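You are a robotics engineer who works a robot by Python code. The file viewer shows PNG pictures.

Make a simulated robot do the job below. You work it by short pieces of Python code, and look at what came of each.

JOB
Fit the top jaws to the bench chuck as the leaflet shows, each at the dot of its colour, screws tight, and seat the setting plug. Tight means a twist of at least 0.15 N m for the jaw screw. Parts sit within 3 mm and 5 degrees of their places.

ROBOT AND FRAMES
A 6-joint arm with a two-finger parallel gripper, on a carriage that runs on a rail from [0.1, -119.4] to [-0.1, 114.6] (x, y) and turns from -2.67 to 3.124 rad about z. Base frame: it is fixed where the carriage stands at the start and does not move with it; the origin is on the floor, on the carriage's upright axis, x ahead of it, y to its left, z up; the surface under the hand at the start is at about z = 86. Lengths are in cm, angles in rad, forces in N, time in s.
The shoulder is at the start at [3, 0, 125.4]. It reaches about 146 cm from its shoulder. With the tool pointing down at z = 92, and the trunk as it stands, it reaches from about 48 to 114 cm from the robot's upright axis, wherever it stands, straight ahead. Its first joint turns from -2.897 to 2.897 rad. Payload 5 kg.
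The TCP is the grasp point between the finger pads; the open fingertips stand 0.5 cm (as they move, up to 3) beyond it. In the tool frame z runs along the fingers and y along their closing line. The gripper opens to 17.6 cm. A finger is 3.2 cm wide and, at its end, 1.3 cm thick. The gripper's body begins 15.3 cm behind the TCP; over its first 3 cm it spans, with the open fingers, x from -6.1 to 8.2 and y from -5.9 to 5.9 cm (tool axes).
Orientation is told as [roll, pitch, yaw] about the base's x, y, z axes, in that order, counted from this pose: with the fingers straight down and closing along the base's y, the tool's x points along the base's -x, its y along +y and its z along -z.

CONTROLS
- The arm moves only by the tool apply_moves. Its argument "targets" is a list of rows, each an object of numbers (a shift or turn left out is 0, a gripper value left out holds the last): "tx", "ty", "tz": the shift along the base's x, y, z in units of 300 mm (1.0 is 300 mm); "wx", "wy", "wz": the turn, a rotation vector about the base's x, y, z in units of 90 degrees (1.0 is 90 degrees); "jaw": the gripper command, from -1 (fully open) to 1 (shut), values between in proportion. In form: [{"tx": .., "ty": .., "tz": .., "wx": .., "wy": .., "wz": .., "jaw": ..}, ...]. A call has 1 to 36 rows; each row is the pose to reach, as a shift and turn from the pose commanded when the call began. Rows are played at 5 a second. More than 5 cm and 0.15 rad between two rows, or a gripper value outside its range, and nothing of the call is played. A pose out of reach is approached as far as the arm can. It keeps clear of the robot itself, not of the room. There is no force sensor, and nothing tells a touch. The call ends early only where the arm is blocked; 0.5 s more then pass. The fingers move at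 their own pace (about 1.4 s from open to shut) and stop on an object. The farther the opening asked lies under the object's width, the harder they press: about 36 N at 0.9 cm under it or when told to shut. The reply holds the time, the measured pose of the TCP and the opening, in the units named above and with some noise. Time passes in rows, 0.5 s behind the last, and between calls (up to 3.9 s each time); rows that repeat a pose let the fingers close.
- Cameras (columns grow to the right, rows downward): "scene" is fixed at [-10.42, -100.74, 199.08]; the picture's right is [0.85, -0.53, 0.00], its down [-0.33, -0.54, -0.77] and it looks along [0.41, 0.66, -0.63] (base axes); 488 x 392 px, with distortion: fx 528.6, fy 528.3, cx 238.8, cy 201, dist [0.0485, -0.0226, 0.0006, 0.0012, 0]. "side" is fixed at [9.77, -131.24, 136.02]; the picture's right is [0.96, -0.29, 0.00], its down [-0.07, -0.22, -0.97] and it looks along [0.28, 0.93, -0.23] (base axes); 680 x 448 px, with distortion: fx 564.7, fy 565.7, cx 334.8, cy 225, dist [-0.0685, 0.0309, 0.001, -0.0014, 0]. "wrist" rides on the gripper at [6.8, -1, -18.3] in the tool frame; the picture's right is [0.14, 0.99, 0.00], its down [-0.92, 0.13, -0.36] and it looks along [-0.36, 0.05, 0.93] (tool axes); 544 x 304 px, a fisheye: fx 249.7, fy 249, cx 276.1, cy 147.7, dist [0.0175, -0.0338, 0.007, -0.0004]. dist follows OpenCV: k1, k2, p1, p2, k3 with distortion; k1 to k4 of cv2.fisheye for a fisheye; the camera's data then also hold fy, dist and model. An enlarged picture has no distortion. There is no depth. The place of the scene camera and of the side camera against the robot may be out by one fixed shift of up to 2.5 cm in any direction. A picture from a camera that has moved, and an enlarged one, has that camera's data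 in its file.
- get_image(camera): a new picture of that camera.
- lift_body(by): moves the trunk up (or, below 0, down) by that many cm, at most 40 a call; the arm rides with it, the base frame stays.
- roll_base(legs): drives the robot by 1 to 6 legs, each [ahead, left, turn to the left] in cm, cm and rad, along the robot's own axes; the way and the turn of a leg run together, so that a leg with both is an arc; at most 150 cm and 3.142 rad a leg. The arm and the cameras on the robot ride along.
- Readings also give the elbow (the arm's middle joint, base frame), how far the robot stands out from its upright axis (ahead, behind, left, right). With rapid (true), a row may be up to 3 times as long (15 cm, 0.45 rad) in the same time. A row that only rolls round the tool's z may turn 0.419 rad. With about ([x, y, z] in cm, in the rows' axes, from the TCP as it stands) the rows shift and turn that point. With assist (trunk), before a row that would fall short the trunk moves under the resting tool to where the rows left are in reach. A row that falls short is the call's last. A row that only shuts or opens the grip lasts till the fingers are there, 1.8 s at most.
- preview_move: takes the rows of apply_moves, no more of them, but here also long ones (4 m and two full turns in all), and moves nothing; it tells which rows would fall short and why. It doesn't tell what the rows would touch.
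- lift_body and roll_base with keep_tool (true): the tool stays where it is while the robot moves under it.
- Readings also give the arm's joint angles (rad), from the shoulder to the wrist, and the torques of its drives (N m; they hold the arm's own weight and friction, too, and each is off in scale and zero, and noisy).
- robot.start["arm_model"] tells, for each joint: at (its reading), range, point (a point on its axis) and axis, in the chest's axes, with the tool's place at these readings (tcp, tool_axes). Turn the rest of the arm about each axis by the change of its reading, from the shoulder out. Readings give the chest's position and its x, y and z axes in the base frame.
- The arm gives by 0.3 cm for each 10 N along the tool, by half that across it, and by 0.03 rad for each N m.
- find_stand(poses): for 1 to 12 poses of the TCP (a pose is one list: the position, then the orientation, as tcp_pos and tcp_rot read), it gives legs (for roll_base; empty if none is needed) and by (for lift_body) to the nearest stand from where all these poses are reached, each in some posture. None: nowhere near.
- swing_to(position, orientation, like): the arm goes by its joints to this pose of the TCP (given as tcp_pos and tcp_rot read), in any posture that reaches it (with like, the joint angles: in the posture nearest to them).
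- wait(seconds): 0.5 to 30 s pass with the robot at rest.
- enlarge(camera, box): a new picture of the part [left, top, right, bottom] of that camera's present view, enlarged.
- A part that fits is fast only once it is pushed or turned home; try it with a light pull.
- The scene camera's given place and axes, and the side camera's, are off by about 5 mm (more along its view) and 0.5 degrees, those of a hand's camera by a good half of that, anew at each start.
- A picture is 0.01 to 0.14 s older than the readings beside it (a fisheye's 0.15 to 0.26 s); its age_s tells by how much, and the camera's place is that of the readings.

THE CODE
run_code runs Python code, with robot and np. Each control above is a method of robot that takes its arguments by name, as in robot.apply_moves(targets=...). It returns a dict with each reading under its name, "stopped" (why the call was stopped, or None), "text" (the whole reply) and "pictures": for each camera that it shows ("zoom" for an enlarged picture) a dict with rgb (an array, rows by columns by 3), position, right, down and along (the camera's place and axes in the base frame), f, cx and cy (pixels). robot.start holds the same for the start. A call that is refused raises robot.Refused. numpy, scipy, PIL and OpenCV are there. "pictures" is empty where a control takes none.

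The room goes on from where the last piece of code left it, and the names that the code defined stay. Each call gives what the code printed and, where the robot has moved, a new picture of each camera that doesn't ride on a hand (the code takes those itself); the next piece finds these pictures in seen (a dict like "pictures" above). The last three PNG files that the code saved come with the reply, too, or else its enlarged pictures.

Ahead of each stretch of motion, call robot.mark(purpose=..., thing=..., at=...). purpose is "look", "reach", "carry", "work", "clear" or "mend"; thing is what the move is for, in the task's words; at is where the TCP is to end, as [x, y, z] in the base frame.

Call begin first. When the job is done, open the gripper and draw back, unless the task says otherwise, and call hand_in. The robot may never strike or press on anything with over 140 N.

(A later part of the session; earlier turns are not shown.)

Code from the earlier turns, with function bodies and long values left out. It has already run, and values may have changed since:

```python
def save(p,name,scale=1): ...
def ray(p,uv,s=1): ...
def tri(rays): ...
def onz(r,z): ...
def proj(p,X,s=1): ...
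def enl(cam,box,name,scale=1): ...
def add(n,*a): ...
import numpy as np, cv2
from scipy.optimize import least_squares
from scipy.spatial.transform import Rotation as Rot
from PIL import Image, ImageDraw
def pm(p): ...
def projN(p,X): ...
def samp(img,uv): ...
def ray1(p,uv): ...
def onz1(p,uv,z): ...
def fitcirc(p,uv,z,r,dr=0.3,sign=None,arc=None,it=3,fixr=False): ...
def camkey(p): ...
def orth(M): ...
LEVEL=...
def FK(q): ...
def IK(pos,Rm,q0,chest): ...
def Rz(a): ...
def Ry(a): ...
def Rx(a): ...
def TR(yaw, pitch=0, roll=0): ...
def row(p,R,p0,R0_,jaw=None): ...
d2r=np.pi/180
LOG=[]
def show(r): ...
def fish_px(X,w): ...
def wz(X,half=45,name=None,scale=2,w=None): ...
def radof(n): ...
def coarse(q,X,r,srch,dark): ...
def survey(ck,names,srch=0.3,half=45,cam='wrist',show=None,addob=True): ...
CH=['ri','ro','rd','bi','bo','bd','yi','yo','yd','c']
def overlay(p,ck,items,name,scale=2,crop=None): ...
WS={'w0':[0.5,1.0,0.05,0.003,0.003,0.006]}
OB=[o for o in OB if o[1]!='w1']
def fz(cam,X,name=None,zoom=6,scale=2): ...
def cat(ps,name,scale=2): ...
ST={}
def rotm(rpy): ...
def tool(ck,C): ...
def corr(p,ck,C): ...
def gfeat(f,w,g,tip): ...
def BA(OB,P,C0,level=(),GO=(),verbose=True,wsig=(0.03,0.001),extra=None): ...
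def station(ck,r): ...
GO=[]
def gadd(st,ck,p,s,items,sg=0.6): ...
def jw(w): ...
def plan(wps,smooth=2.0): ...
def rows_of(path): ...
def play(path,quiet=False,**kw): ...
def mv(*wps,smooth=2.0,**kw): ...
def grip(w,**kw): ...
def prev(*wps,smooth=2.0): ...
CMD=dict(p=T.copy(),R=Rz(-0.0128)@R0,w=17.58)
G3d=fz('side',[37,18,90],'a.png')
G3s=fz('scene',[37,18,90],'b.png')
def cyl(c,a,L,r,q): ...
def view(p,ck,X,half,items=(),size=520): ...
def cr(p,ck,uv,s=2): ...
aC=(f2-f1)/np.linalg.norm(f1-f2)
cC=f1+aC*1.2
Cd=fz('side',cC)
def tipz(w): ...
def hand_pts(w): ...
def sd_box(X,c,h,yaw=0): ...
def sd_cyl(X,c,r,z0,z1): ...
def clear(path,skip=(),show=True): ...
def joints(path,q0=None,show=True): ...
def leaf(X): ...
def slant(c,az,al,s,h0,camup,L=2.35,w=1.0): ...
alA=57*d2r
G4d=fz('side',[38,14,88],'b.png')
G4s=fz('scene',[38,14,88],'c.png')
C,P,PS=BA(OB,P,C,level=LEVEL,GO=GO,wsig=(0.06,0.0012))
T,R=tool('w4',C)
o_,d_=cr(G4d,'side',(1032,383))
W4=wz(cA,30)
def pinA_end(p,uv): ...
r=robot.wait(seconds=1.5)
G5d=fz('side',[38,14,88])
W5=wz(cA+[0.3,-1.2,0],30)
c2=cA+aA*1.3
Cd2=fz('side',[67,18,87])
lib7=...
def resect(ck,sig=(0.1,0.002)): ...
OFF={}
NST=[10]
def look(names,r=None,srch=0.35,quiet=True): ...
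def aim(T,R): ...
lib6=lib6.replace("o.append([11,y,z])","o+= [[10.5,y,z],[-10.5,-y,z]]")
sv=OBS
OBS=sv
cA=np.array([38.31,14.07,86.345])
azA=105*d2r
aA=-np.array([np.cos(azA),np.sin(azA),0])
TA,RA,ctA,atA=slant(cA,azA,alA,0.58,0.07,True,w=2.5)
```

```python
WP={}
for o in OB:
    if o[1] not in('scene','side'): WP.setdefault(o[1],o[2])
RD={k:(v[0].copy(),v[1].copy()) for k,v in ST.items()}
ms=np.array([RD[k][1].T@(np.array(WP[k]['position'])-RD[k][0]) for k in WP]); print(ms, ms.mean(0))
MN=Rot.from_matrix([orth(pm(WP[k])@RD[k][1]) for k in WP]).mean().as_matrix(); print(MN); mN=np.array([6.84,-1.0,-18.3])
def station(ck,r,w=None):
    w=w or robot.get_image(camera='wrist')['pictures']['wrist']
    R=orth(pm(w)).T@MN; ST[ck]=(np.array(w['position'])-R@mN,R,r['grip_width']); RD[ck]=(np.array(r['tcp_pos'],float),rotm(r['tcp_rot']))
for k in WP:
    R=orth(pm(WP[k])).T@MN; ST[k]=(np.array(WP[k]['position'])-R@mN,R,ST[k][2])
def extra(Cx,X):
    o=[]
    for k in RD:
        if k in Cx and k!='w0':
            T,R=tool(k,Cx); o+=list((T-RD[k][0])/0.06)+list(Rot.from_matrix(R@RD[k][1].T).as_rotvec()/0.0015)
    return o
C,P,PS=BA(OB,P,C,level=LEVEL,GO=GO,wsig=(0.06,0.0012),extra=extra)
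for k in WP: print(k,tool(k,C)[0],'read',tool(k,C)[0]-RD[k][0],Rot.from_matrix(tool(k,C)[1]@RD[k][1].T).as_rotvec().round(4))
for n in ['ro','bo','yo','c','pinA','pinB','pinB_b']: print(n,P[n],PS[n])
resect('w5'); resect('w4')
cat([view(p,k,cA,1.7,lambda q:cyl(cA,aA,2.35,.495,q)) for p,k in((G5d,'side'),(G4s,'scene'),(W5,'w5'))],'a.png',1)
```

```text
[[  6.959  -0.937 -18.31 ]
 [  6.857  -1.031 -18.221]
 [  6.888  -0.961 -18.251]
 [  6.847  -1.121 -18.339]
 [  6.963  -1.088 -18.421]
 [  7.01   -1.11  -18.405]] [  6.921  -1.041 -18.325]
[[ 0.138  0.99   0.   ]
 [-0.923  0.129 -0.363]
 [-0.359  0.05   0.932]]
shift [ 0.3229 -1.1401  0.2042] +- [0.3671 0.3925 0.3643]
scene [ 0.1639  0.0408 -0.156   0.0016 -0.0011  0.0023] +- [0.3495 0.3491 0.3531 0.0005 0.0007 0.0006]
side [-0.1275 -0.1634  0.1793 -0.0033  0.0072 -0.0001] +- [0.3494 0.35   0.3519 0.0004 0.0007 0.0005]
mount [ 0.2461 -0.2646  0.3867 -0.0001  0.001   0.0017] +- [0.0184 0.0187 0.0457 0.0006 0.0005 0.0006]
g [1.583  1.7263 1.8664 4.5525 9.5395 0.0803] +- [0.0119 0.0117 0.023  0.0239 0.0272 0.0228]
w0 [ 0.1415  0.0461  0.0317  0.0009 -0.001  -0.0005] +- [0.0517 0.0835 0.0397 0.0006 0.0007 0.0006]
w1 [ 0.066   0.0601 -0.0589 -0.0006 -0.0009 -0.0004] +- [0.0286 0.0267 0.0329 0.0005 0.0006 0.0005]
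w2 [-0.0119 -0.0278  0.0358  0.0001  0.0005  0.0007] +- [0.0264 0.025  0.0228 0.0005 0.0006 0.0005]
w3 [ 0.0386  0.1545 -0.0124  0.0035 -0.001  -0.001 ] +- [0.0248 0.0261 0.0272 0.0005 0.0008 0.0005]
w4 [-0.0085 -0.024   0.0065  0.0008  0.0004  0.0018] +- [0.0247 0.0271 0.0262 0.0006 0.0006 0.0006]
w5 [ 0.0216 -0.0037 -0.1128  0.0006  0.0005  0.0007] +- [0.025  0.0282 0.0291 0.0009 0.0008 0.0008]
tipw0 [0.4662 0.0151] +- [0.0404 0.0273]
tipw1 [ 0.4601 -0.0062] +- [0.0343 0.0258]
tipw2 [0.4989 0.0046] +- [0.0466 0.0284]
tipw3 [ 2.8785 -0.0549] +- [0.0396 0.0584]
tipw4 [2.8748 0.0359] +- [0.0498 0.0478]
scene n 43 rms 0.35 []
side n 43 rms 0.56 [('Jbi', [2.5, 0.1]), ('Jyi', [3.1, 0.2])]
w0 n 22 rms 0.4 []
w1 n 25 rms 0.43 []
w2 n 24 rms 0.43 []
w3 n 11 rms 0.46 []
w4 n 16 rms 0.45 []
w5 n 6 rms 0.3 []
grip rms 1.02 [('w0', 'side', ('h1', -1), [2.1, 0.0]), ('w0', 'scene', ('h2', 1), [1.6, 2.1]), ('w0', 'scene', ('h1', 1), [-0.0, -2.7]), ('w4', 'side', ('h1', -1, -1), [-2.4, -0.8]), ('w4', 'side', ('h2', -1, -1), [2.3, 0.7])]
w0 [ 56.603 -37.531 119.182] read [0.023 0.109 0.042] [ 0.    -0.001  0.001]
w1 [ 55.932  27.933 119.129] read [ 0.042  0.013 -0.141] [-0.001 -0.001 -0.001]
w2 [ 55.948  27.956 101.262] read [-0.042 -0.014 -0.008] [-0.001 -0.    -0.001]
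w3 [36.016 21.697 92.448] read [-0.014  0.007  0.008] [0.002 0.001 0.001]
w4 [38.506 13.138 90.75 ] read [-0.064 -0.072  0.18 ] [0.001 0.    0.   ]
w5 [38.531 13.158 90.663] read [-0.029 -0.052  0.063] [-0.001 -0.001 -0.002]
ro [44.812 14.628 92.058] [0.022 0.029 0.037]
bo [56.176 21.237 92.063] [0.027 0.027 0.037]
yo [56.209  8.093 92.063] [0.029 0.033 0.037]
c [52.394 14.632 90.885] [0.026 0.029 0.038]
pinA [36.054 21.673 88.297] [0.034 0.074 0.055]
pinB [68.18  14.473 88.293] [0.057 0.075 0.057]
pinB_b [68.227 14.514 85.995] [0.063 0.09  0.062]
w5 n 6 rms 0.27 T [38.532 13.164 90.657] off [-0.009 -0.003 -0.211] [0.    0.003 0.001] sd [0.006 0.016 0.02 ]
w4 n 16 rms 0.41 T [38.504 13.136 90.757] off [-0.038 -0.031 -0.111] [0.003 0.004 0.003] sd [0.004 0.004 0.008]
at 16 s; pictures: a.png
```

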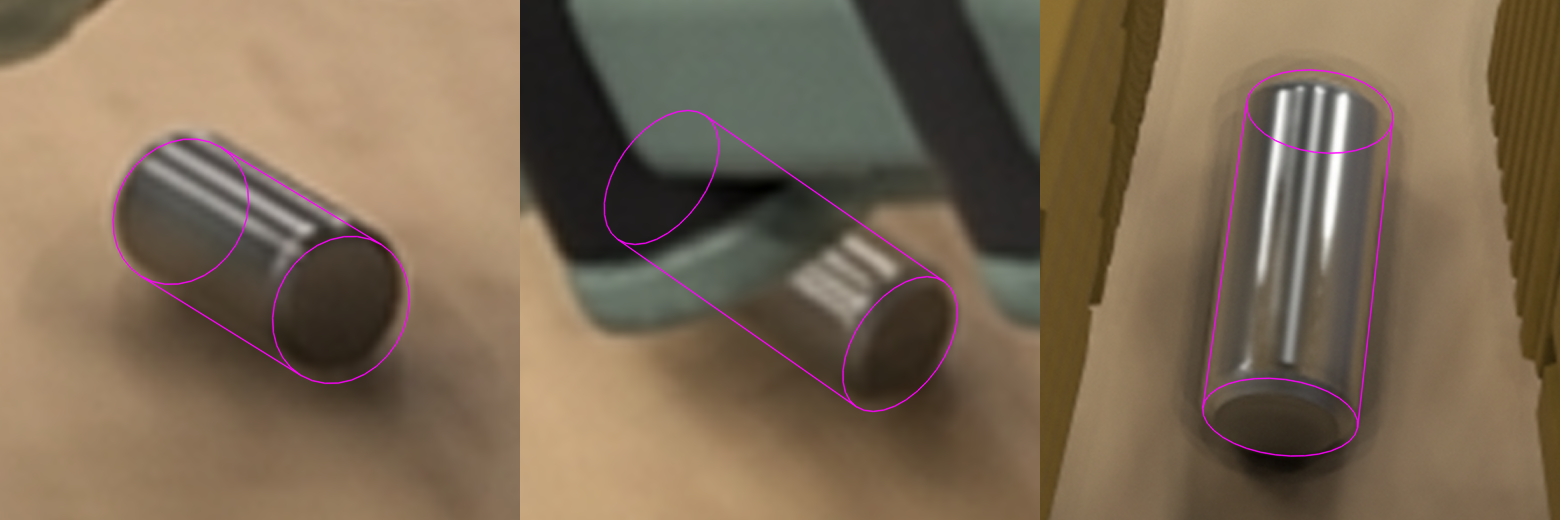

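```python
def shift(a,b,box):
    g=lambda p:cv2.cvtColor(p['rgb'].astype(np.uint8),cv2.COLOR_RGB2GRAY).astype(np.float32)
    A=g(a)[box[1]:box[3],box[0]:box[2]];B=g(b)[box[1]:box[3],box[0]:box[2]]
    M=np.eye(2,3,dtype=np.float32); cv2.findTransformECC(A,B,M,cv2.MOTION_TRANSLATION,(3,100,1e-6),None,3); return M[:,2]
print(G4d['cx'],G5d['cx'],G4d['cy'],G5d['cy'])
print('hand',shift(G4d,G5d,(290,120,400,215)),'chuck',shift(G4d,G5d,(470,230,620,330)), 'px/cm',G4d['f']/155)
for n in ['ri','ro','rd','c','yd','bd']:
    a=[o for o in OB if o[0]==n and o[1]=='w4'][0]; b=[o for o in OB if o[0]==n and o[1]=='w5'][0]
    f=lambda o:np.array([(o[3][0]-o[2]['cx'])/o[2]['f'],(o[3][1]-o[2]['cy'])/o[2]['f']])
    print(n,(f(b)-f(a))*1000)
```

```text
646.1 646.1 -69.4 -68.6
hand [-0.009  0.317] chuck [0.003 0.713] px/cm 21.803870967741936
ri [ 0.829 -2.649]
ro [ 0.304 -2.797]
rd [ 1.283 -2.468]
c [ 1.29  -2.591]
yd [ 2.474 -1.567]
bd [ 1.8   -3.064]
at 16 s; pictures: none, as the robot has not moved
```

```python
OB=[o for o in OB if o[1]!='w5']
import io,contextlib
with contextlib.redirect_stdout(io.StringIO()): survey('w5',CH+['pk1','pk2','pk3','Jrd','Jro','Jri'],srch=0.3)
GO=[(('w5',)+g[1:4]+(g[4]+[0,-0.4 if g[1]=='side' else -0.3],g[5]) if g[0]=='w4' else g) for g in GO]
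ST['w3g']=(RD['w3'][0],RD['w3'][1],ST['w3'][2]); GO=[(('w3g',)+g[1:] if g[0]=='w3' else g) for g in GO]
WS.update(w3=[.2,.2,.2,.005,.005,.005],w4=[.2,.2,.2,.005,.005,.005]); RD.pop('w3'); RD.pop('w4')
C,P,PS=BA(OB,P,C,level=LEVEL,GO=GO,wsig=(0.06,0.0012),extra=extra)
for n in ['ro','bo','yo','c','pinA','pinB','pinB_b']: print(n,P[n],PS[n])
resect('w5')
e1,er=tri([cr(G4d,'side',(718,526)),cr(G4s,'scene',(531,451))]); print('end',e1,er)
cA=np.array([38.29,14.10,86.385])
cat([view(p,k,cA,1.7,lambda q:cyl(cA,aA,2.35,.495,q)) for p,k in((G5d,'side'),(G4s,'scene'),(W5,'w5'))],'a.png',1)
```

```text
shift [ 0.2689 -1.2005  0.1469] +- [0.3706 0.4049 0.3656]
scene [ 0.1538  0.0323 -0.1513  0.0011 -0.0012  0.0022] +- [0.3493 0.3492 0.3536 0.0005 0.0007 0.0006]
side [-0.1235 -0.1607  0.1681 -0.0036  0.007   0.0001] +- [0.3491 0.3504 0.3521 0.0004 0.0008 0.0005]
mount [ 0.2511 -0.2318  0.4315 -0.0003  0.0013  0.0015] +- [0.0192 0.0199 0.0497 0.0007 0.0006 0.0007]
g [1.5815 1.7217 1.8656 4.5296 9.5167 0.0592] +- [0.0118 0.0126 0.024  0.0243 0.0281 0.0231]
w0 [ 0.1193  0.013   0.0308  0.0016 -0.0007 -0.0003] +- [0.0559 0.0961 0.0398 0.0006 0.0007 0.0006]
w1 [ 0.0637  0.0696 -0.036  -0.0002 -0.0003 -0.0004] +- [0.0297 0.0283 0.0332 0.0005 0.0006 0.0006]
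w2 [-0.0332 -0.0148  0.0512  0.0004  0.0007  0.0007] +- [0.0283 0.0271 0.0278 0.0005 0.0006 0.0006]
w3 [-0.0064  0.1767 -0.0136  0.0039 -0.0019 -0.0013] +- [0.0325 0.03   0.0423 0.0006 0.0016 0.0007]
w3g [-0.003   0.0011 -0.0003  0.0001  0.0001 -0.0001] +- [0.0328 0.0429 0.0599 0.0012 0.0012 0.0012]
w4 [-0.0071 -0.0236  0.0448  0.001   0.0004  0.0015] +- [0.0313 0.0341 0.0355 0.0007 0.0008 0.0007]
w5 [ 0.0229 -0.0201 -0.0676  0.0006  0.0004  0.0012] +- [0.0311 0.0338 0.0348 0.0007 0.0007 0.0007]
tipw0 [0.4751 0.0128] +- [0.041  0.0271]
tipw1 [ 0.4742 -0.0025] +- [0.0362 0.0257]
tipw2 [ 0.4778 -0.0001] +- [0.0475 0.0283]
tipw3g [ 2.8761 -0.0397] +- [0.0781 0.0606]
tipw5 [2.8663 0.0368] +- [0.0525 0.0485]
scene n 43 rms 0.31 []
side n 43 rms 0.56 [('Jbi', [2.6, 0.0]), ('Jyi', [3.0, 0.5])]
w0 n 22 rms 0.37 []
w1 n 25 rms 0.41 []
w2 n 24 rms 0.47 []
w3 n 11 rms 0.46 []
w4 n 16 rms 0.33 []
w5 n 16 rms 0.31 []
grip rms 0.97 [('w0', 'scene', ('h2', 1), [1.6, 2.3]), ('w0', 'scene', ('h1', 1), [-0.1, -2.5]), ('w5', 'side', ('h2', -1, -1), [2.5, 1.0])]
ro [44.823 14.641 92.025] [0.026 0.032 0.044]
bo [56.199 21.251 92.03 ] [0.03  0.029 0.044]
yo [56.225  8.099 92.028] [0.032 0.037 0.044]
c [52.412 14.643 90.852] [0.028 0.032 0.045]
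pinA [36.062 21.69  88.266] [0.038 0.075 0.061]
pinB [68.201 14.475 88.262] [0.059 0.076 0.062]
pinB_b [68.254 14.529 85.958] [0.066 0.091 0.067]
w5 n 16 rms 0.31 T [38.533 13.141 90.709] off [-0.009 -0.026 -0.16 ] [0.001 0.003 0.002] sd [0.004 0.004 0.008]
end [38.623 13.072 86.367] [0.002724444089446489, 0.0027244440894408483]
at 16 s; pictures: a.png
```

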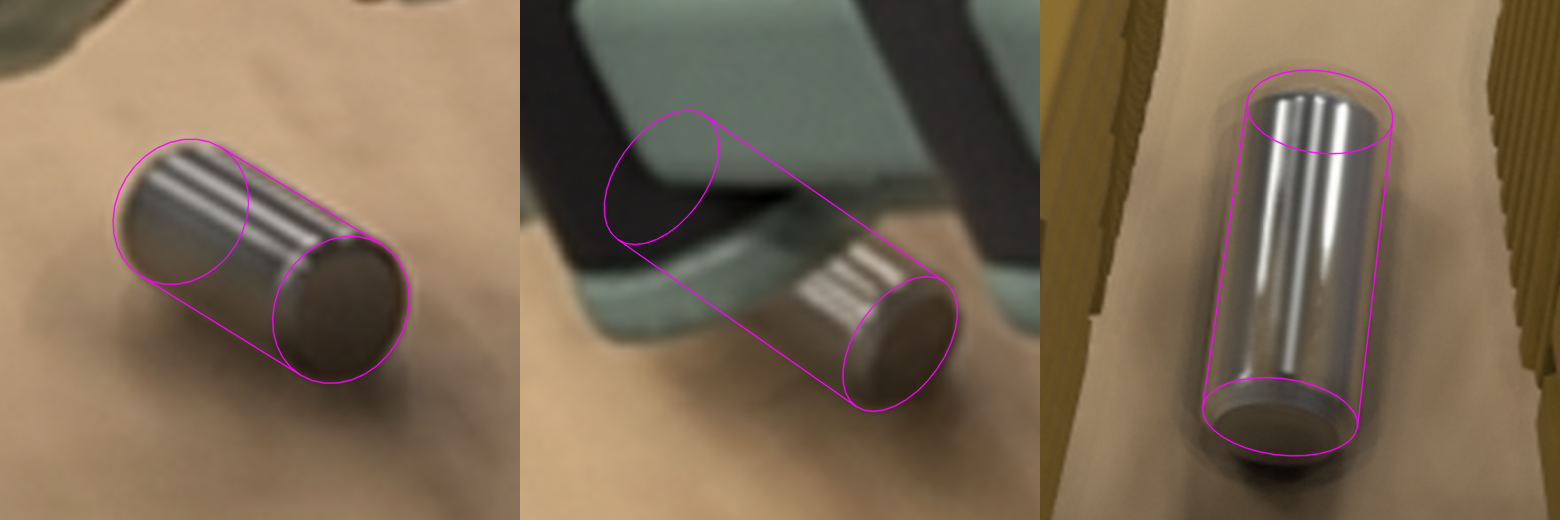

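```python
def tipz(w): return 2.88 if w<4 else 2.88-0.013*(w-4)**2
ZT=85.88
TA,RA,ctA,atA=slant(cA,azA,alA,0.58,0.07,True)
a=aim(TA,RA); print(a['p'])
robot.mark(purpose='reach',thing='fallen pin',at=[float(x) for x in TA])
r=mv(dict(p=a['p']+[0,0,1.0],R=a['R'],w=1.65,v=0.6),dict(p=a['p'],v=0.35),smooth=2)
r=grip(0.4)
ck,T,R=look(['ri','ro','rd','bi','bd','yd','yi','c','pk3','Jrd'])
Gd=fz('side',cA); Gs=fz('scene',cA); Gw=wz(cA,30)
cat([view(p,k,cA,2.2,lambda q:cyl(cA,aA,2.35,.495,q)) for p,k in((Gd,'side'),(Gs,'scene'),(Gw,ck))],'a.png',1)
```

```text
[38.855 12.05  89.003]
t 17.8 stop None cmd [38.86 12.05 89.  ] err [ 0.04 -0.02 -0.07] [-0.001 -0.002  0.   ] w 1.67 q [1.07 1.   0.   1.4  0.19 1.72 0.15] tq [-2.36, -70.45, 3.31, -14.04, 0.93, 2.95, 0.04]
t 18.6 stop None cmd [38.86 12.05 89.  ] err [ 0.04 -0.01 -0.08] [-0.001 -0.002  0.   ] w 0.99 q [1.07 1.   0.   1.4  0.19 1.72 0.15] tq [-2.95, -69.36, 2.36, -15.82, 0.62, 2.79, 0.02]
used ['ri', 'ro', 'rd', 'bi', 'bd', 'c', 'Jrd', 'yd', 'yi', 'pk3']
w11 n 10 rms 0.3 T [38.933 11.945 88.866] off [ 0.078 -0.104 -0.137] [-0.001  0.     0.002] sd [0.005 0.007 0.009]
at 19 s; pictures: scene, side, a.png
```

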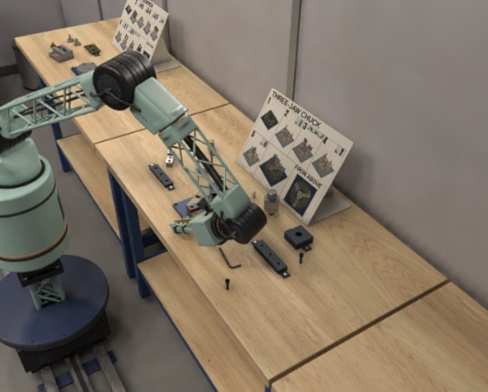

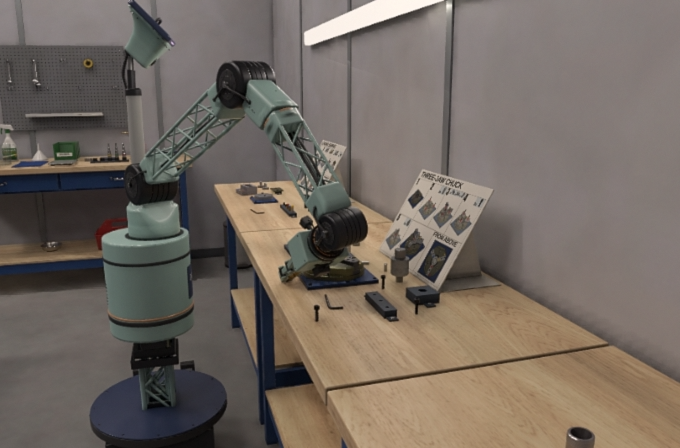

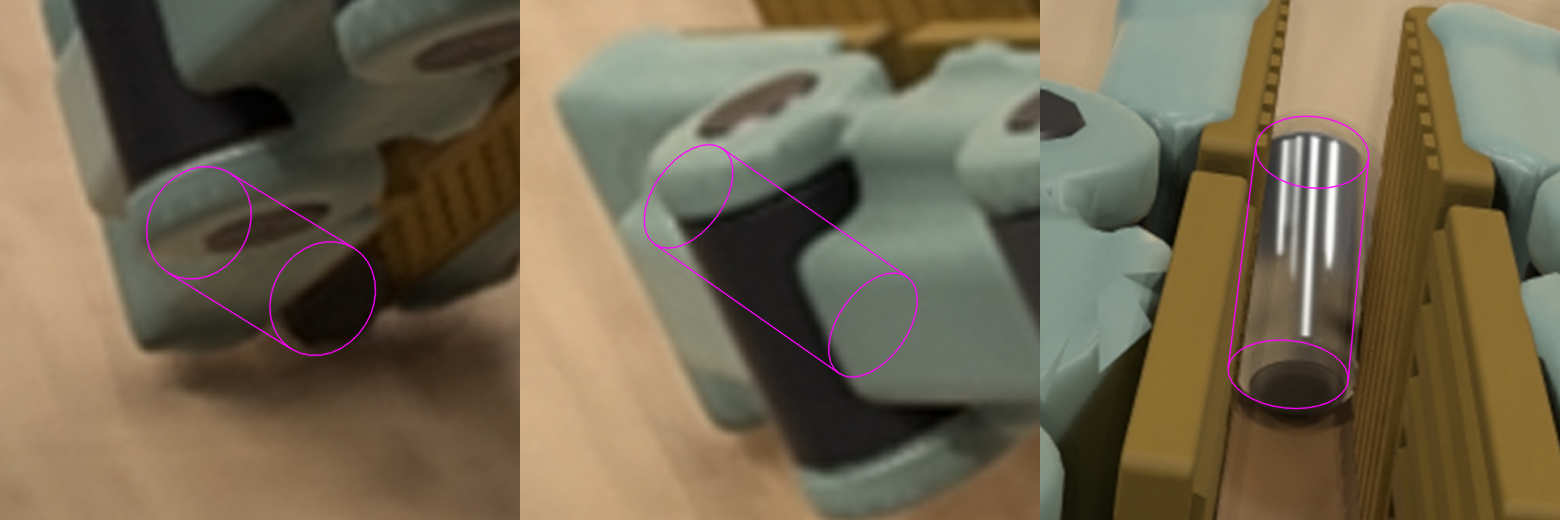

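```python
ct=R.T@(cA-T); ct[1]=0; at=R.T@(-aA); at[1]=0; at/=np.linalg.norm(at); print(ct,at)
def upright(az,at,camdown=True):
    th=np.arctan2(abs(at[0]),at[2]); return TR(az,th,0 if at[0]>0 else np.pi)
RI=upright(0,at); print(RI@at)
def over(hole,h,Rm,ct,L=2.35): return np.array(hole)+[0,0,L/2+h]-Rm@ct
TH=over(P['ro'],1.3,RI,ct)
robot.mark(purpose='carry',thing='first pin',at=[float(x) for x in over(P['ro'],-0.7,RI,ct)])
p0=CMD['p'].copy()
wp=[dict(p=p0+[-0.2,0,1.5],v=0.8),dict(p=p0+[-0.8,0,6],v=2),dict(p=p0+[0.5,1.5,11],R=TR(-40*d2r,-10*d2r),om=0.12),dict(p=TH+[0,0,1.6],R=RI,om=0.1),dict(p=TH+[0,0,0.12],v=0.6,n=2),dict(n=1)]
path=plan(wp,3); clear(path); joints(path); prev(*wp,smooth=3)
r=play(path)
w=robot.get_image(camera='wrist')['pictures']['wrist']; save(w,'a.png',2)
Gd=fz('side',P['ro']+[0,0,2],'b.png'); Gs=fz('scene',P['ro']+[0,0,2],'c.png')
```

```text
[-0.85   0.     3.238] [0.546 0.    0.837]
[ 0.  0. -1.]
clearance [('table', (0.36, 0)), ('plate', (0.89, 0)), ('chuck', (1.57, 0)), ('mr', (1.79, 0)), ('s1', (5.82, 0))] of 30
q end [ 1.17  0.42  0.    2.25  1.21  0.57 -2.27] min [ 0.94  0.37  0.    1.41 -0.03  0.51 -2.27] max [1.17 0.99 0.   2.25 1.21 1.75 0.15] step [0.03 0.05 0.   0.06 0.18 0.11 0.26]
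30 rows: every row is in reach
t 24.8 stop None cmd [42.34 14.64 96.87] err [ 0.05  0.01 -0.14] [ 0.001  0.    -0.001] w 0.94 q [ 1.17  0.42  0.    2.26  1.22  0.57 -2.27] tq [-1.24, -39.96, 1.38, -13.42, 1.42, 1.47, 0.05]
at 25 s; pictures: scene, side, a.png, b.png, c.png
```

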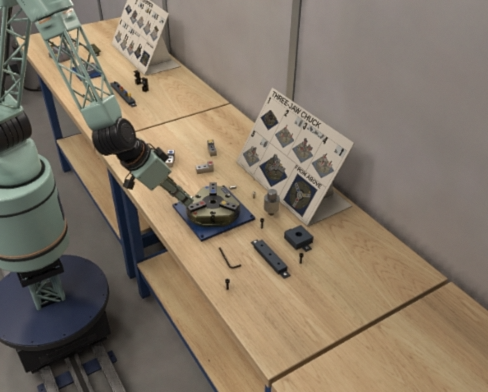

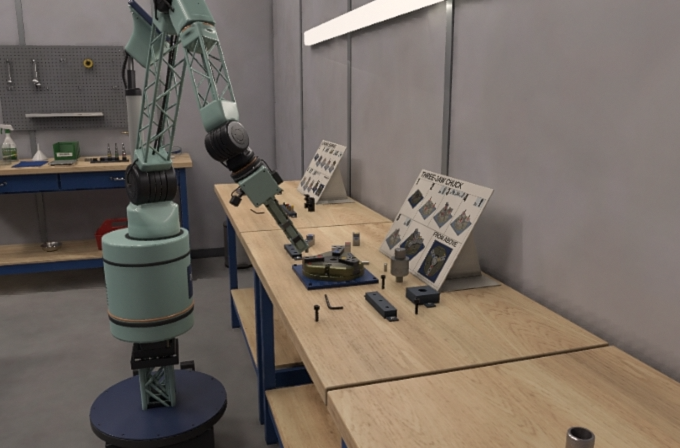

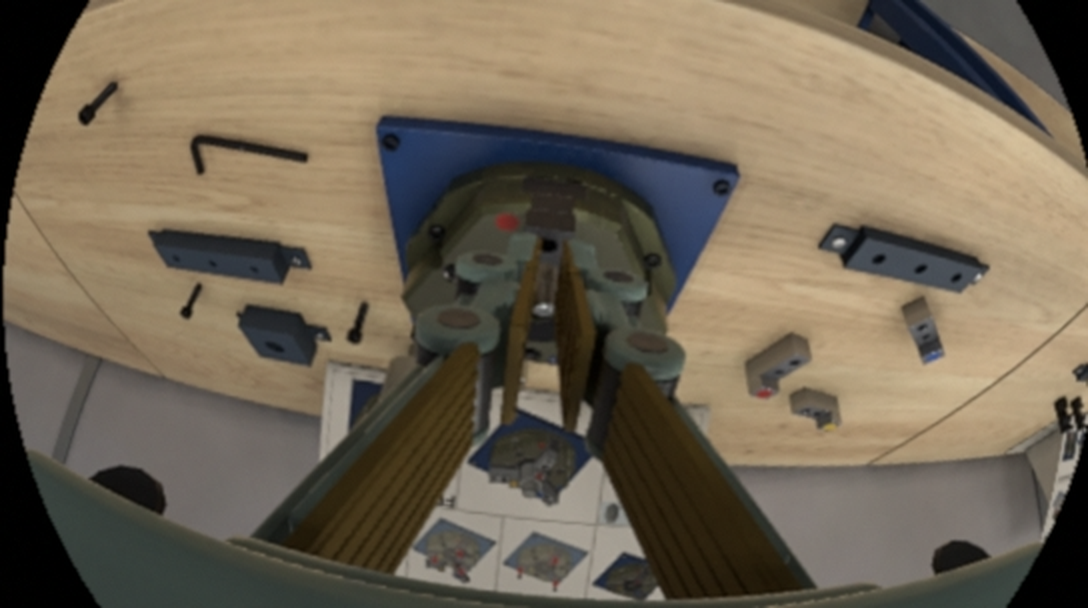

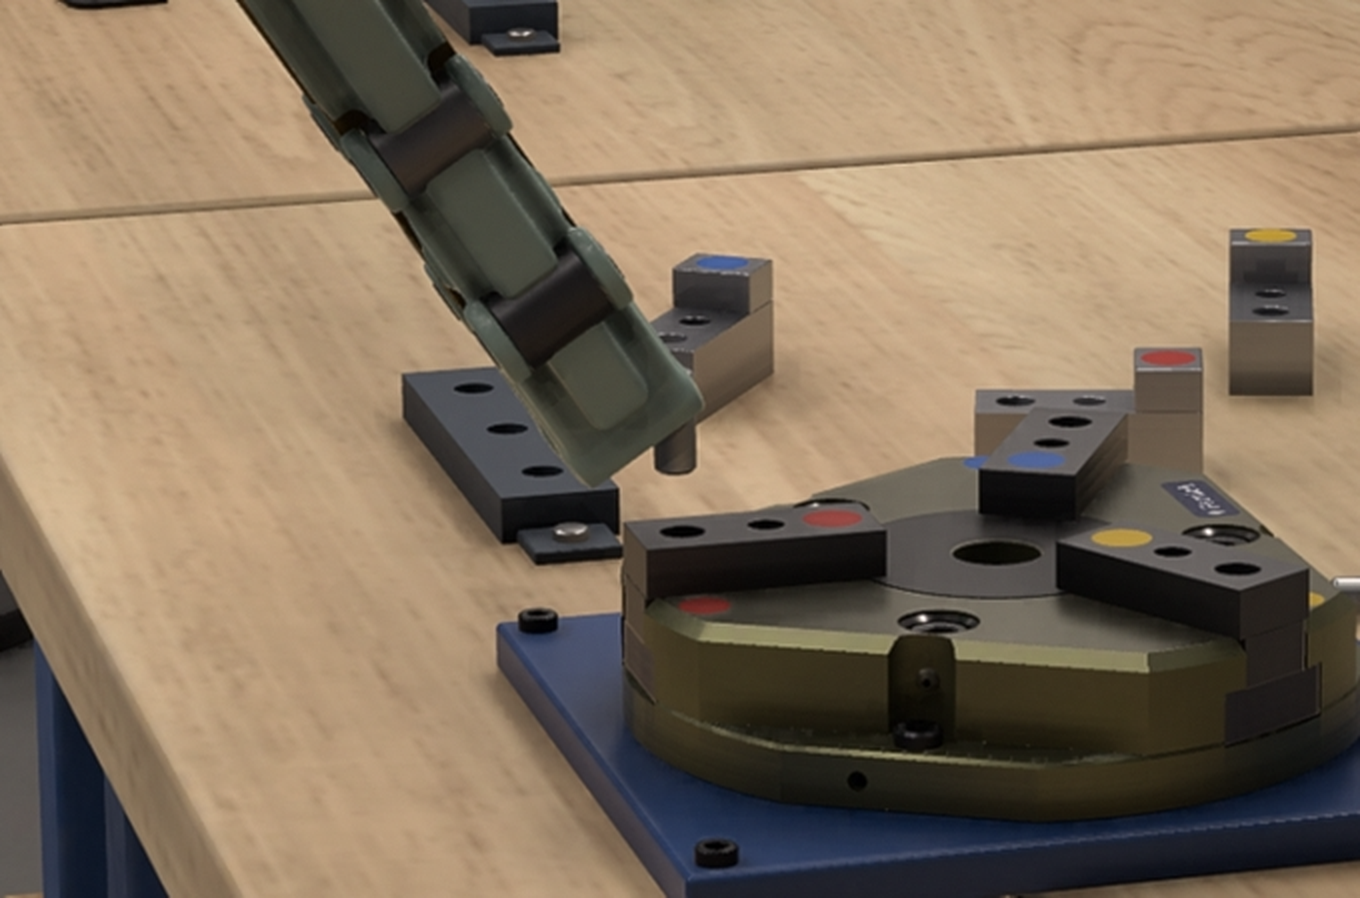

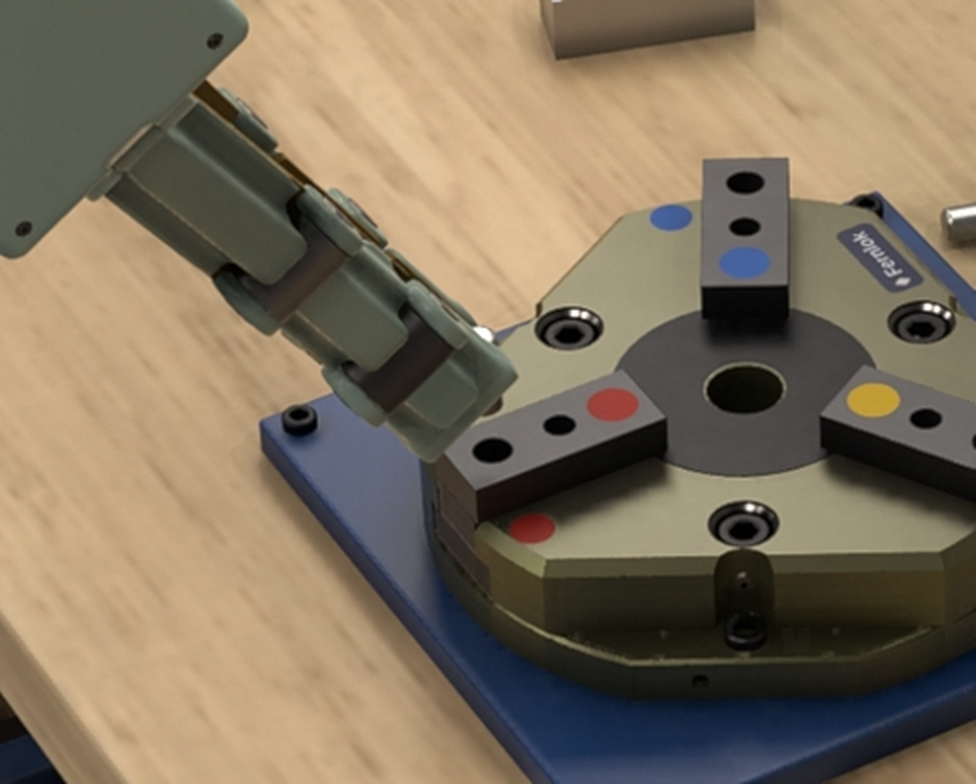

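```python
ck,T,R=look(['ro','rk1','rk2','rk3','pk1','pk2','pk3','Jrd','Jbd','Jbo','Jro'])
c=T+R@ct; a=R@at; print('pin bottom',c+a*1.175,'hole',P['ro'],a)
Gw=wz(P['ro']+[0,0,1.8],22)
it=lambda q:cyl(c,a,2.35,.495,q)+['ro']
cat([view(p,k,P['ro']+[0,0,1.6],2.2,it) for p,k in((Gd,'side'),(Gs,'scene'),(Gw,ck))],'a.png',1)
cat([view(p,k,P['ro']+[0,0,1.6],2.2) for p,k in((Gd,'side'),(Gs,'scene'),(Gw,ck))],'b.png',1)
```

```text
used ['ro', 'rk1', 'rk2', 'rk3', 'pk1', 'pk2', 'pk3', 'Jrd', 'Jro']
w12 n 9 rms 0.36 T [42.273 14.746 96.844] off [-0.069  0.105 -0.023] [ 0.001 -0.     0.   ] sd [0.006 0.006 0.006]
pin bottom [44.754 14.751 93.422] hole [44.823 14.641 92.025] [ 0.     0.001 -1.   ]
at 25 s; pictures: a.png, b.png
```

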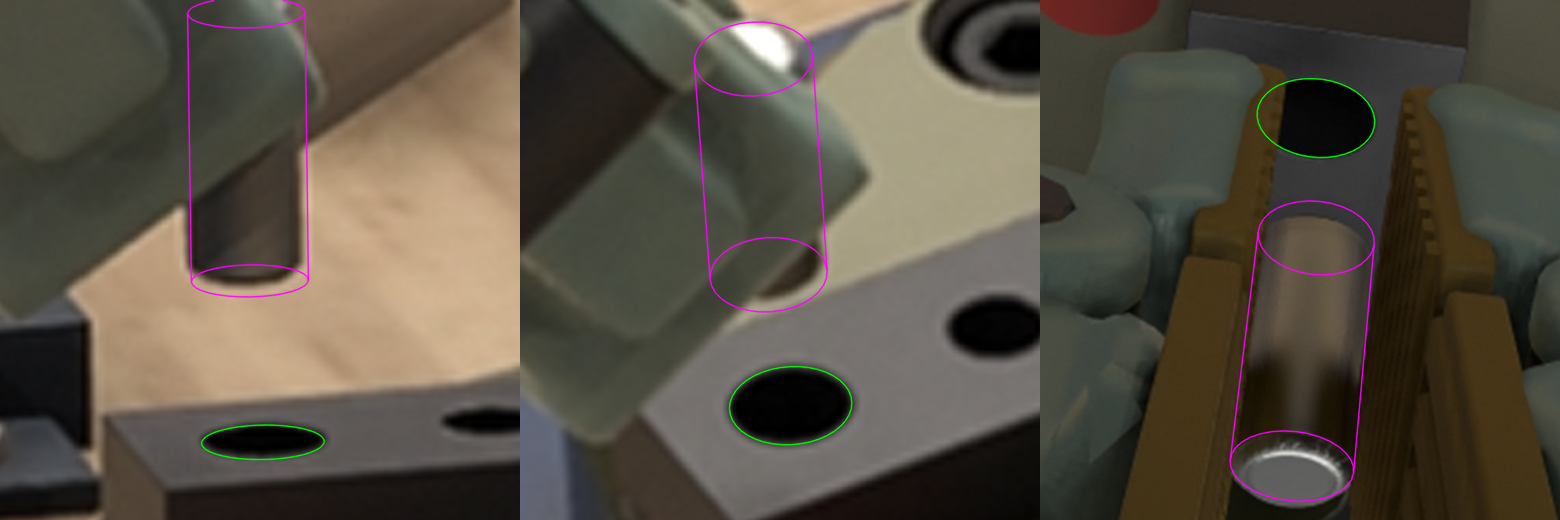

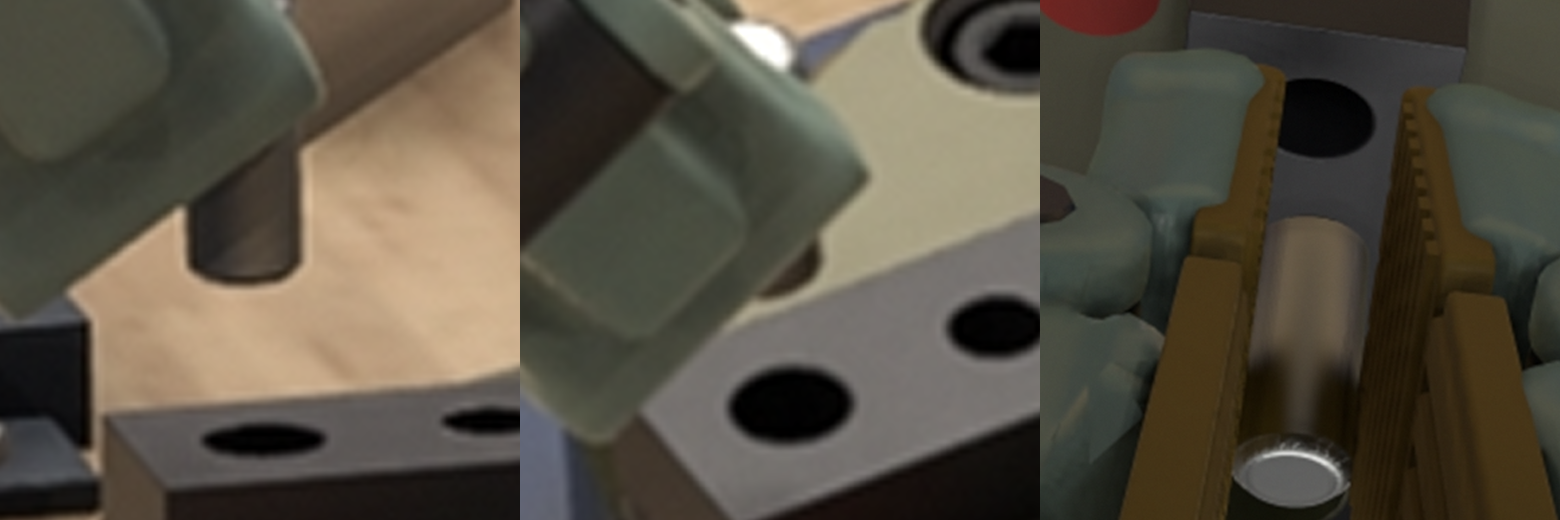

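```python
ct=ct+R.T@np.array([-0.04,-0.02,0.07])
tgt=over(P['ro'],0.22,R,ct); d=tgt-T; print(d)
r=mv(dict(p=CMD['p']+d,v=0.45),dict(n=1),smooth=2)
def chk(names,hole,L=2.35,rad=.495,hz=1.0,half=1.9):
    global ck,T,R,Gd,Gs,Gw
    ck,T,R=look(names); c=T+R@ct; a=R@at; print('bottom - hole',c+a*L/2-P[hole],'axis',a)
    X=P[hole]+[0,0,hz]; Gd=fz('side',X); Gs=fz('scene',X); Gw=wz(X,22)
    it=lambda q:cyl(c,a,L,rad,q)+[hole]
    A=[view(p,k,X,half,it) for p,k in((Gd,'side'),(Gs,'scene'),(Gw,ck))]; B=[view(p,k,X,half) for p,k in((Gd,'side'),(Gs,'scene'),(Gw,ck))]
    Image.fromarray(np.vstack([np.hstack([a_['rgb'] for a_ in A]),np.hstack([a_['rgb'] for a_ in B])])).save('a.png')
    return c+a*L/2-P[hole]
e=chk(['rk1','rk2','rk3','pk1','pk2','pk3','Jrd','Jro'],'ro')
```

```text
[ 0.109 -0.088 -1.247]
t 26.2 stop None cmd [42.45 14.55 95.62] err [-0.23  0.1  -0.08] [ 0.001  0.    -0.001] w 0.94 q [ 1.17  0.44  0.    2.26  1.26  0.56 -2.32] tq [-2.39, -42.3, 2.01, -15.25, 1.35, 1.36, 0.05]
used ['rk1', 'rk2', 'rk3', 'pk1', 'pk2', 'pk3', 'Jrd', 'Jro']
w13 n 8 rms 0.23 T [42.31  14.696 95.524] off [-0.141  0.142 -0.096] [ 0.001  0.001 -0.001] sd [0.008 0.023 0.011]
bottom - hole [-0.074  0.036  0.145] axis [-0.001  0.001 -1.   ]
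at 26 s; pictures: scene, side, a.png
```

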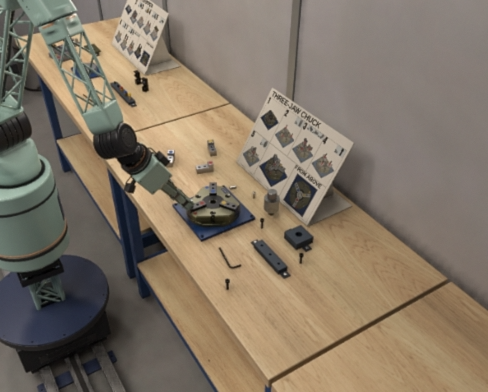

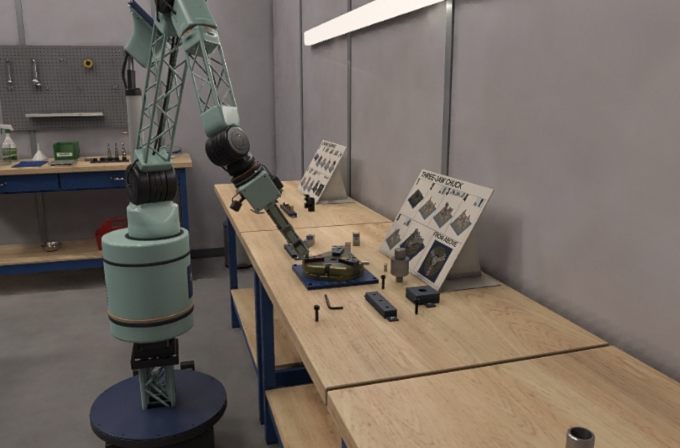

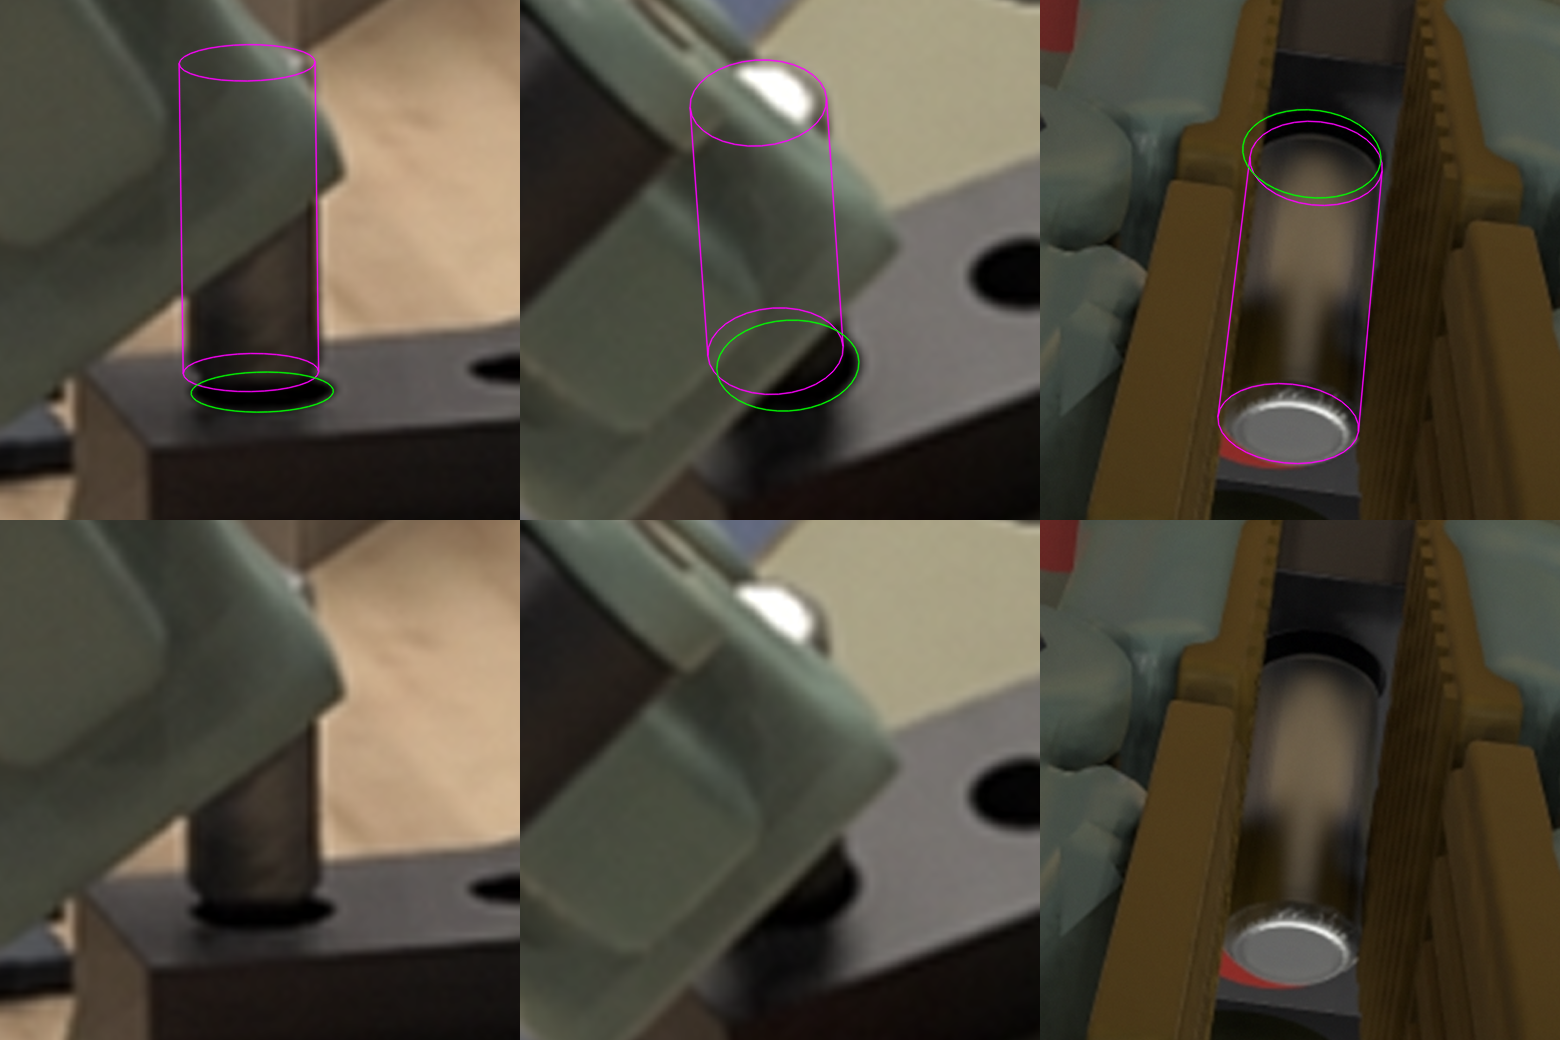

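```python
p0=CMD['p'].copy()
r=mv(dict(p=p0+[0.06,-0.04,-0.06],n=1.5),dict(p=p0+[0.06,-0.04,-0.85],v=0.22),dict(n=0.6),smooth=1.5)
e=chk(['rk1','rk2','rk3','pk1','pk2','pk3','Jrd','Jro'],'ro')
```

```text
t 28.0 stop None cmd [42.51 14.51 94.77] err [-0.01  0.16 -0.18] [ 0.003 -0.003  0.004] w 0.94 q [ 1.17  0.46  0.    2.26  1.28  0.56 -2.35] tq [-2.4, -40.93, -0.17, -13.89, 1.38, 0.79, 0.03]
used ['rk1', 'rk2', 'rk3', 'pk1', 'pk2', 'pk3', 'Jrd', 'Jro']
w14 n 8 rms 0.28 T [42.372 14.601 94.726] off [-0.138  0.088 -0.044] [ 0.002 -0.004  0.001] sd [0.008 0.023 0.011]
bottom - hole [ 0.003 -0.051 -0.642] axis [ 0.004  0.002 -1.   ]
at 28 s; pictures: scene, side, a.png
```

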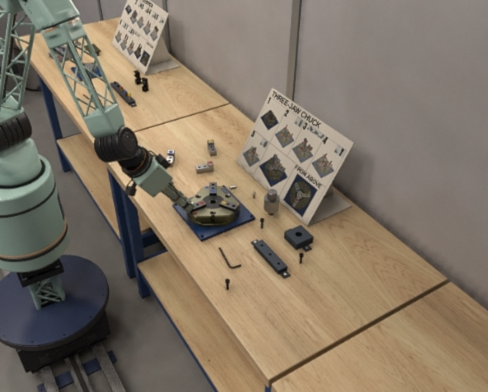

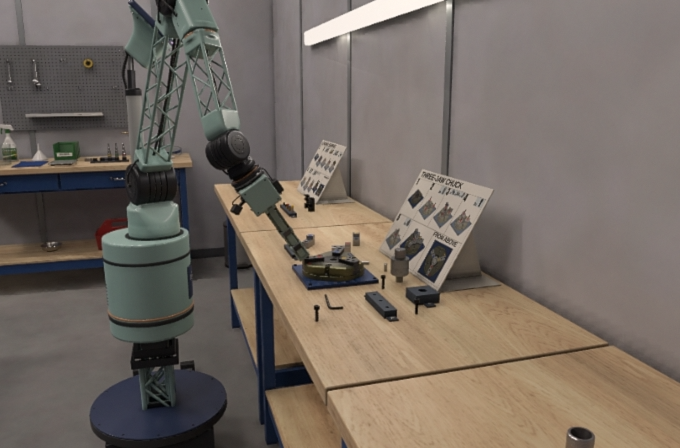

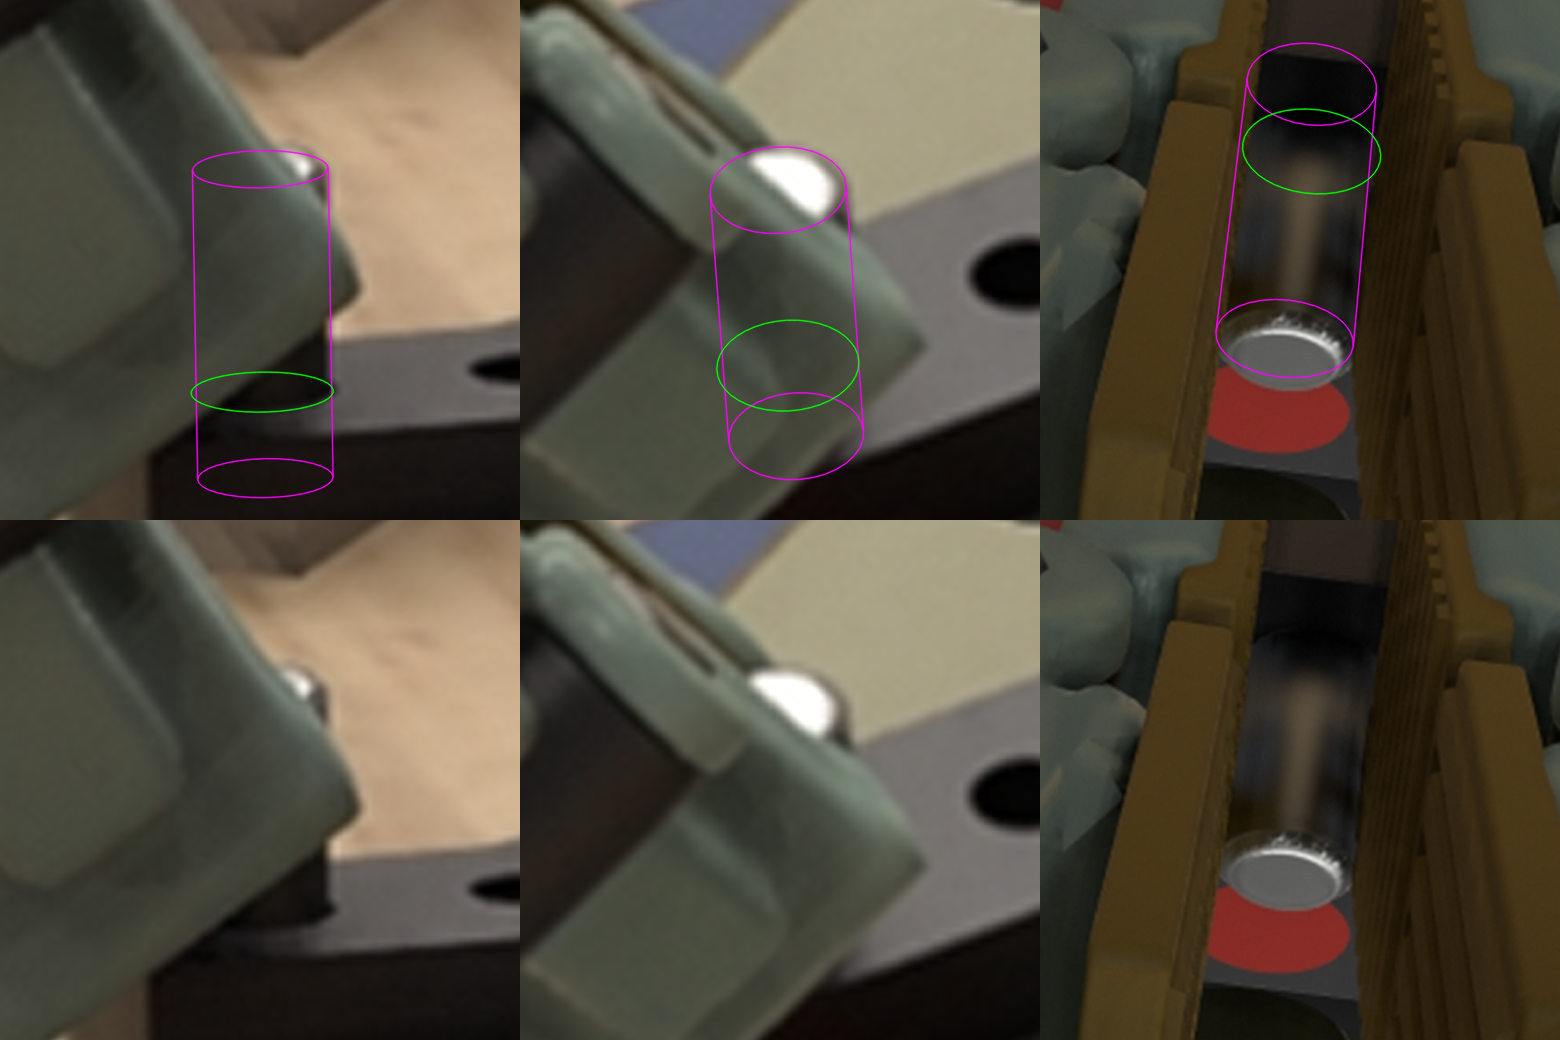

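```python
robot.mark(purpose='clear',thing='first pin',at=[float(x) for x in CMD['p']])
r=grip(2.4)
e=chk(['rk1','rk2','rk3','pk1','pk2','pk3','Jrd','Jro'],'ro')
```

```text
t 28.8 stop None cmd [42.51 14.51 94.77] err [-0.09  0.03 -0.17] [0.003 0.004 0.001] w 2.4 q [ 1.17  0.46  0.    2.26  1.27  0.56 -2.34] tq [-2.83, -42.52, 2.18, -15.32, 1.46, 1.17, 0.34]
used ['rk1', 'rk2', 'rk3', 'pk1', 'pk2', 'pk3', 'Jrd', 'Jro']
w15 n 8 rms 0.14 T [42.317 14.504 94.67 ] off [-0.193 -0.009 -0.1  ] [0.006 0.001 0.003] sd [0.007 0.022 0.01 ]
bottom - hole [-0.068 -0.128 -0.709] axis [-0.001  0.006 -1.   ]
at 29 s; pictures: scene, side, a.png
```

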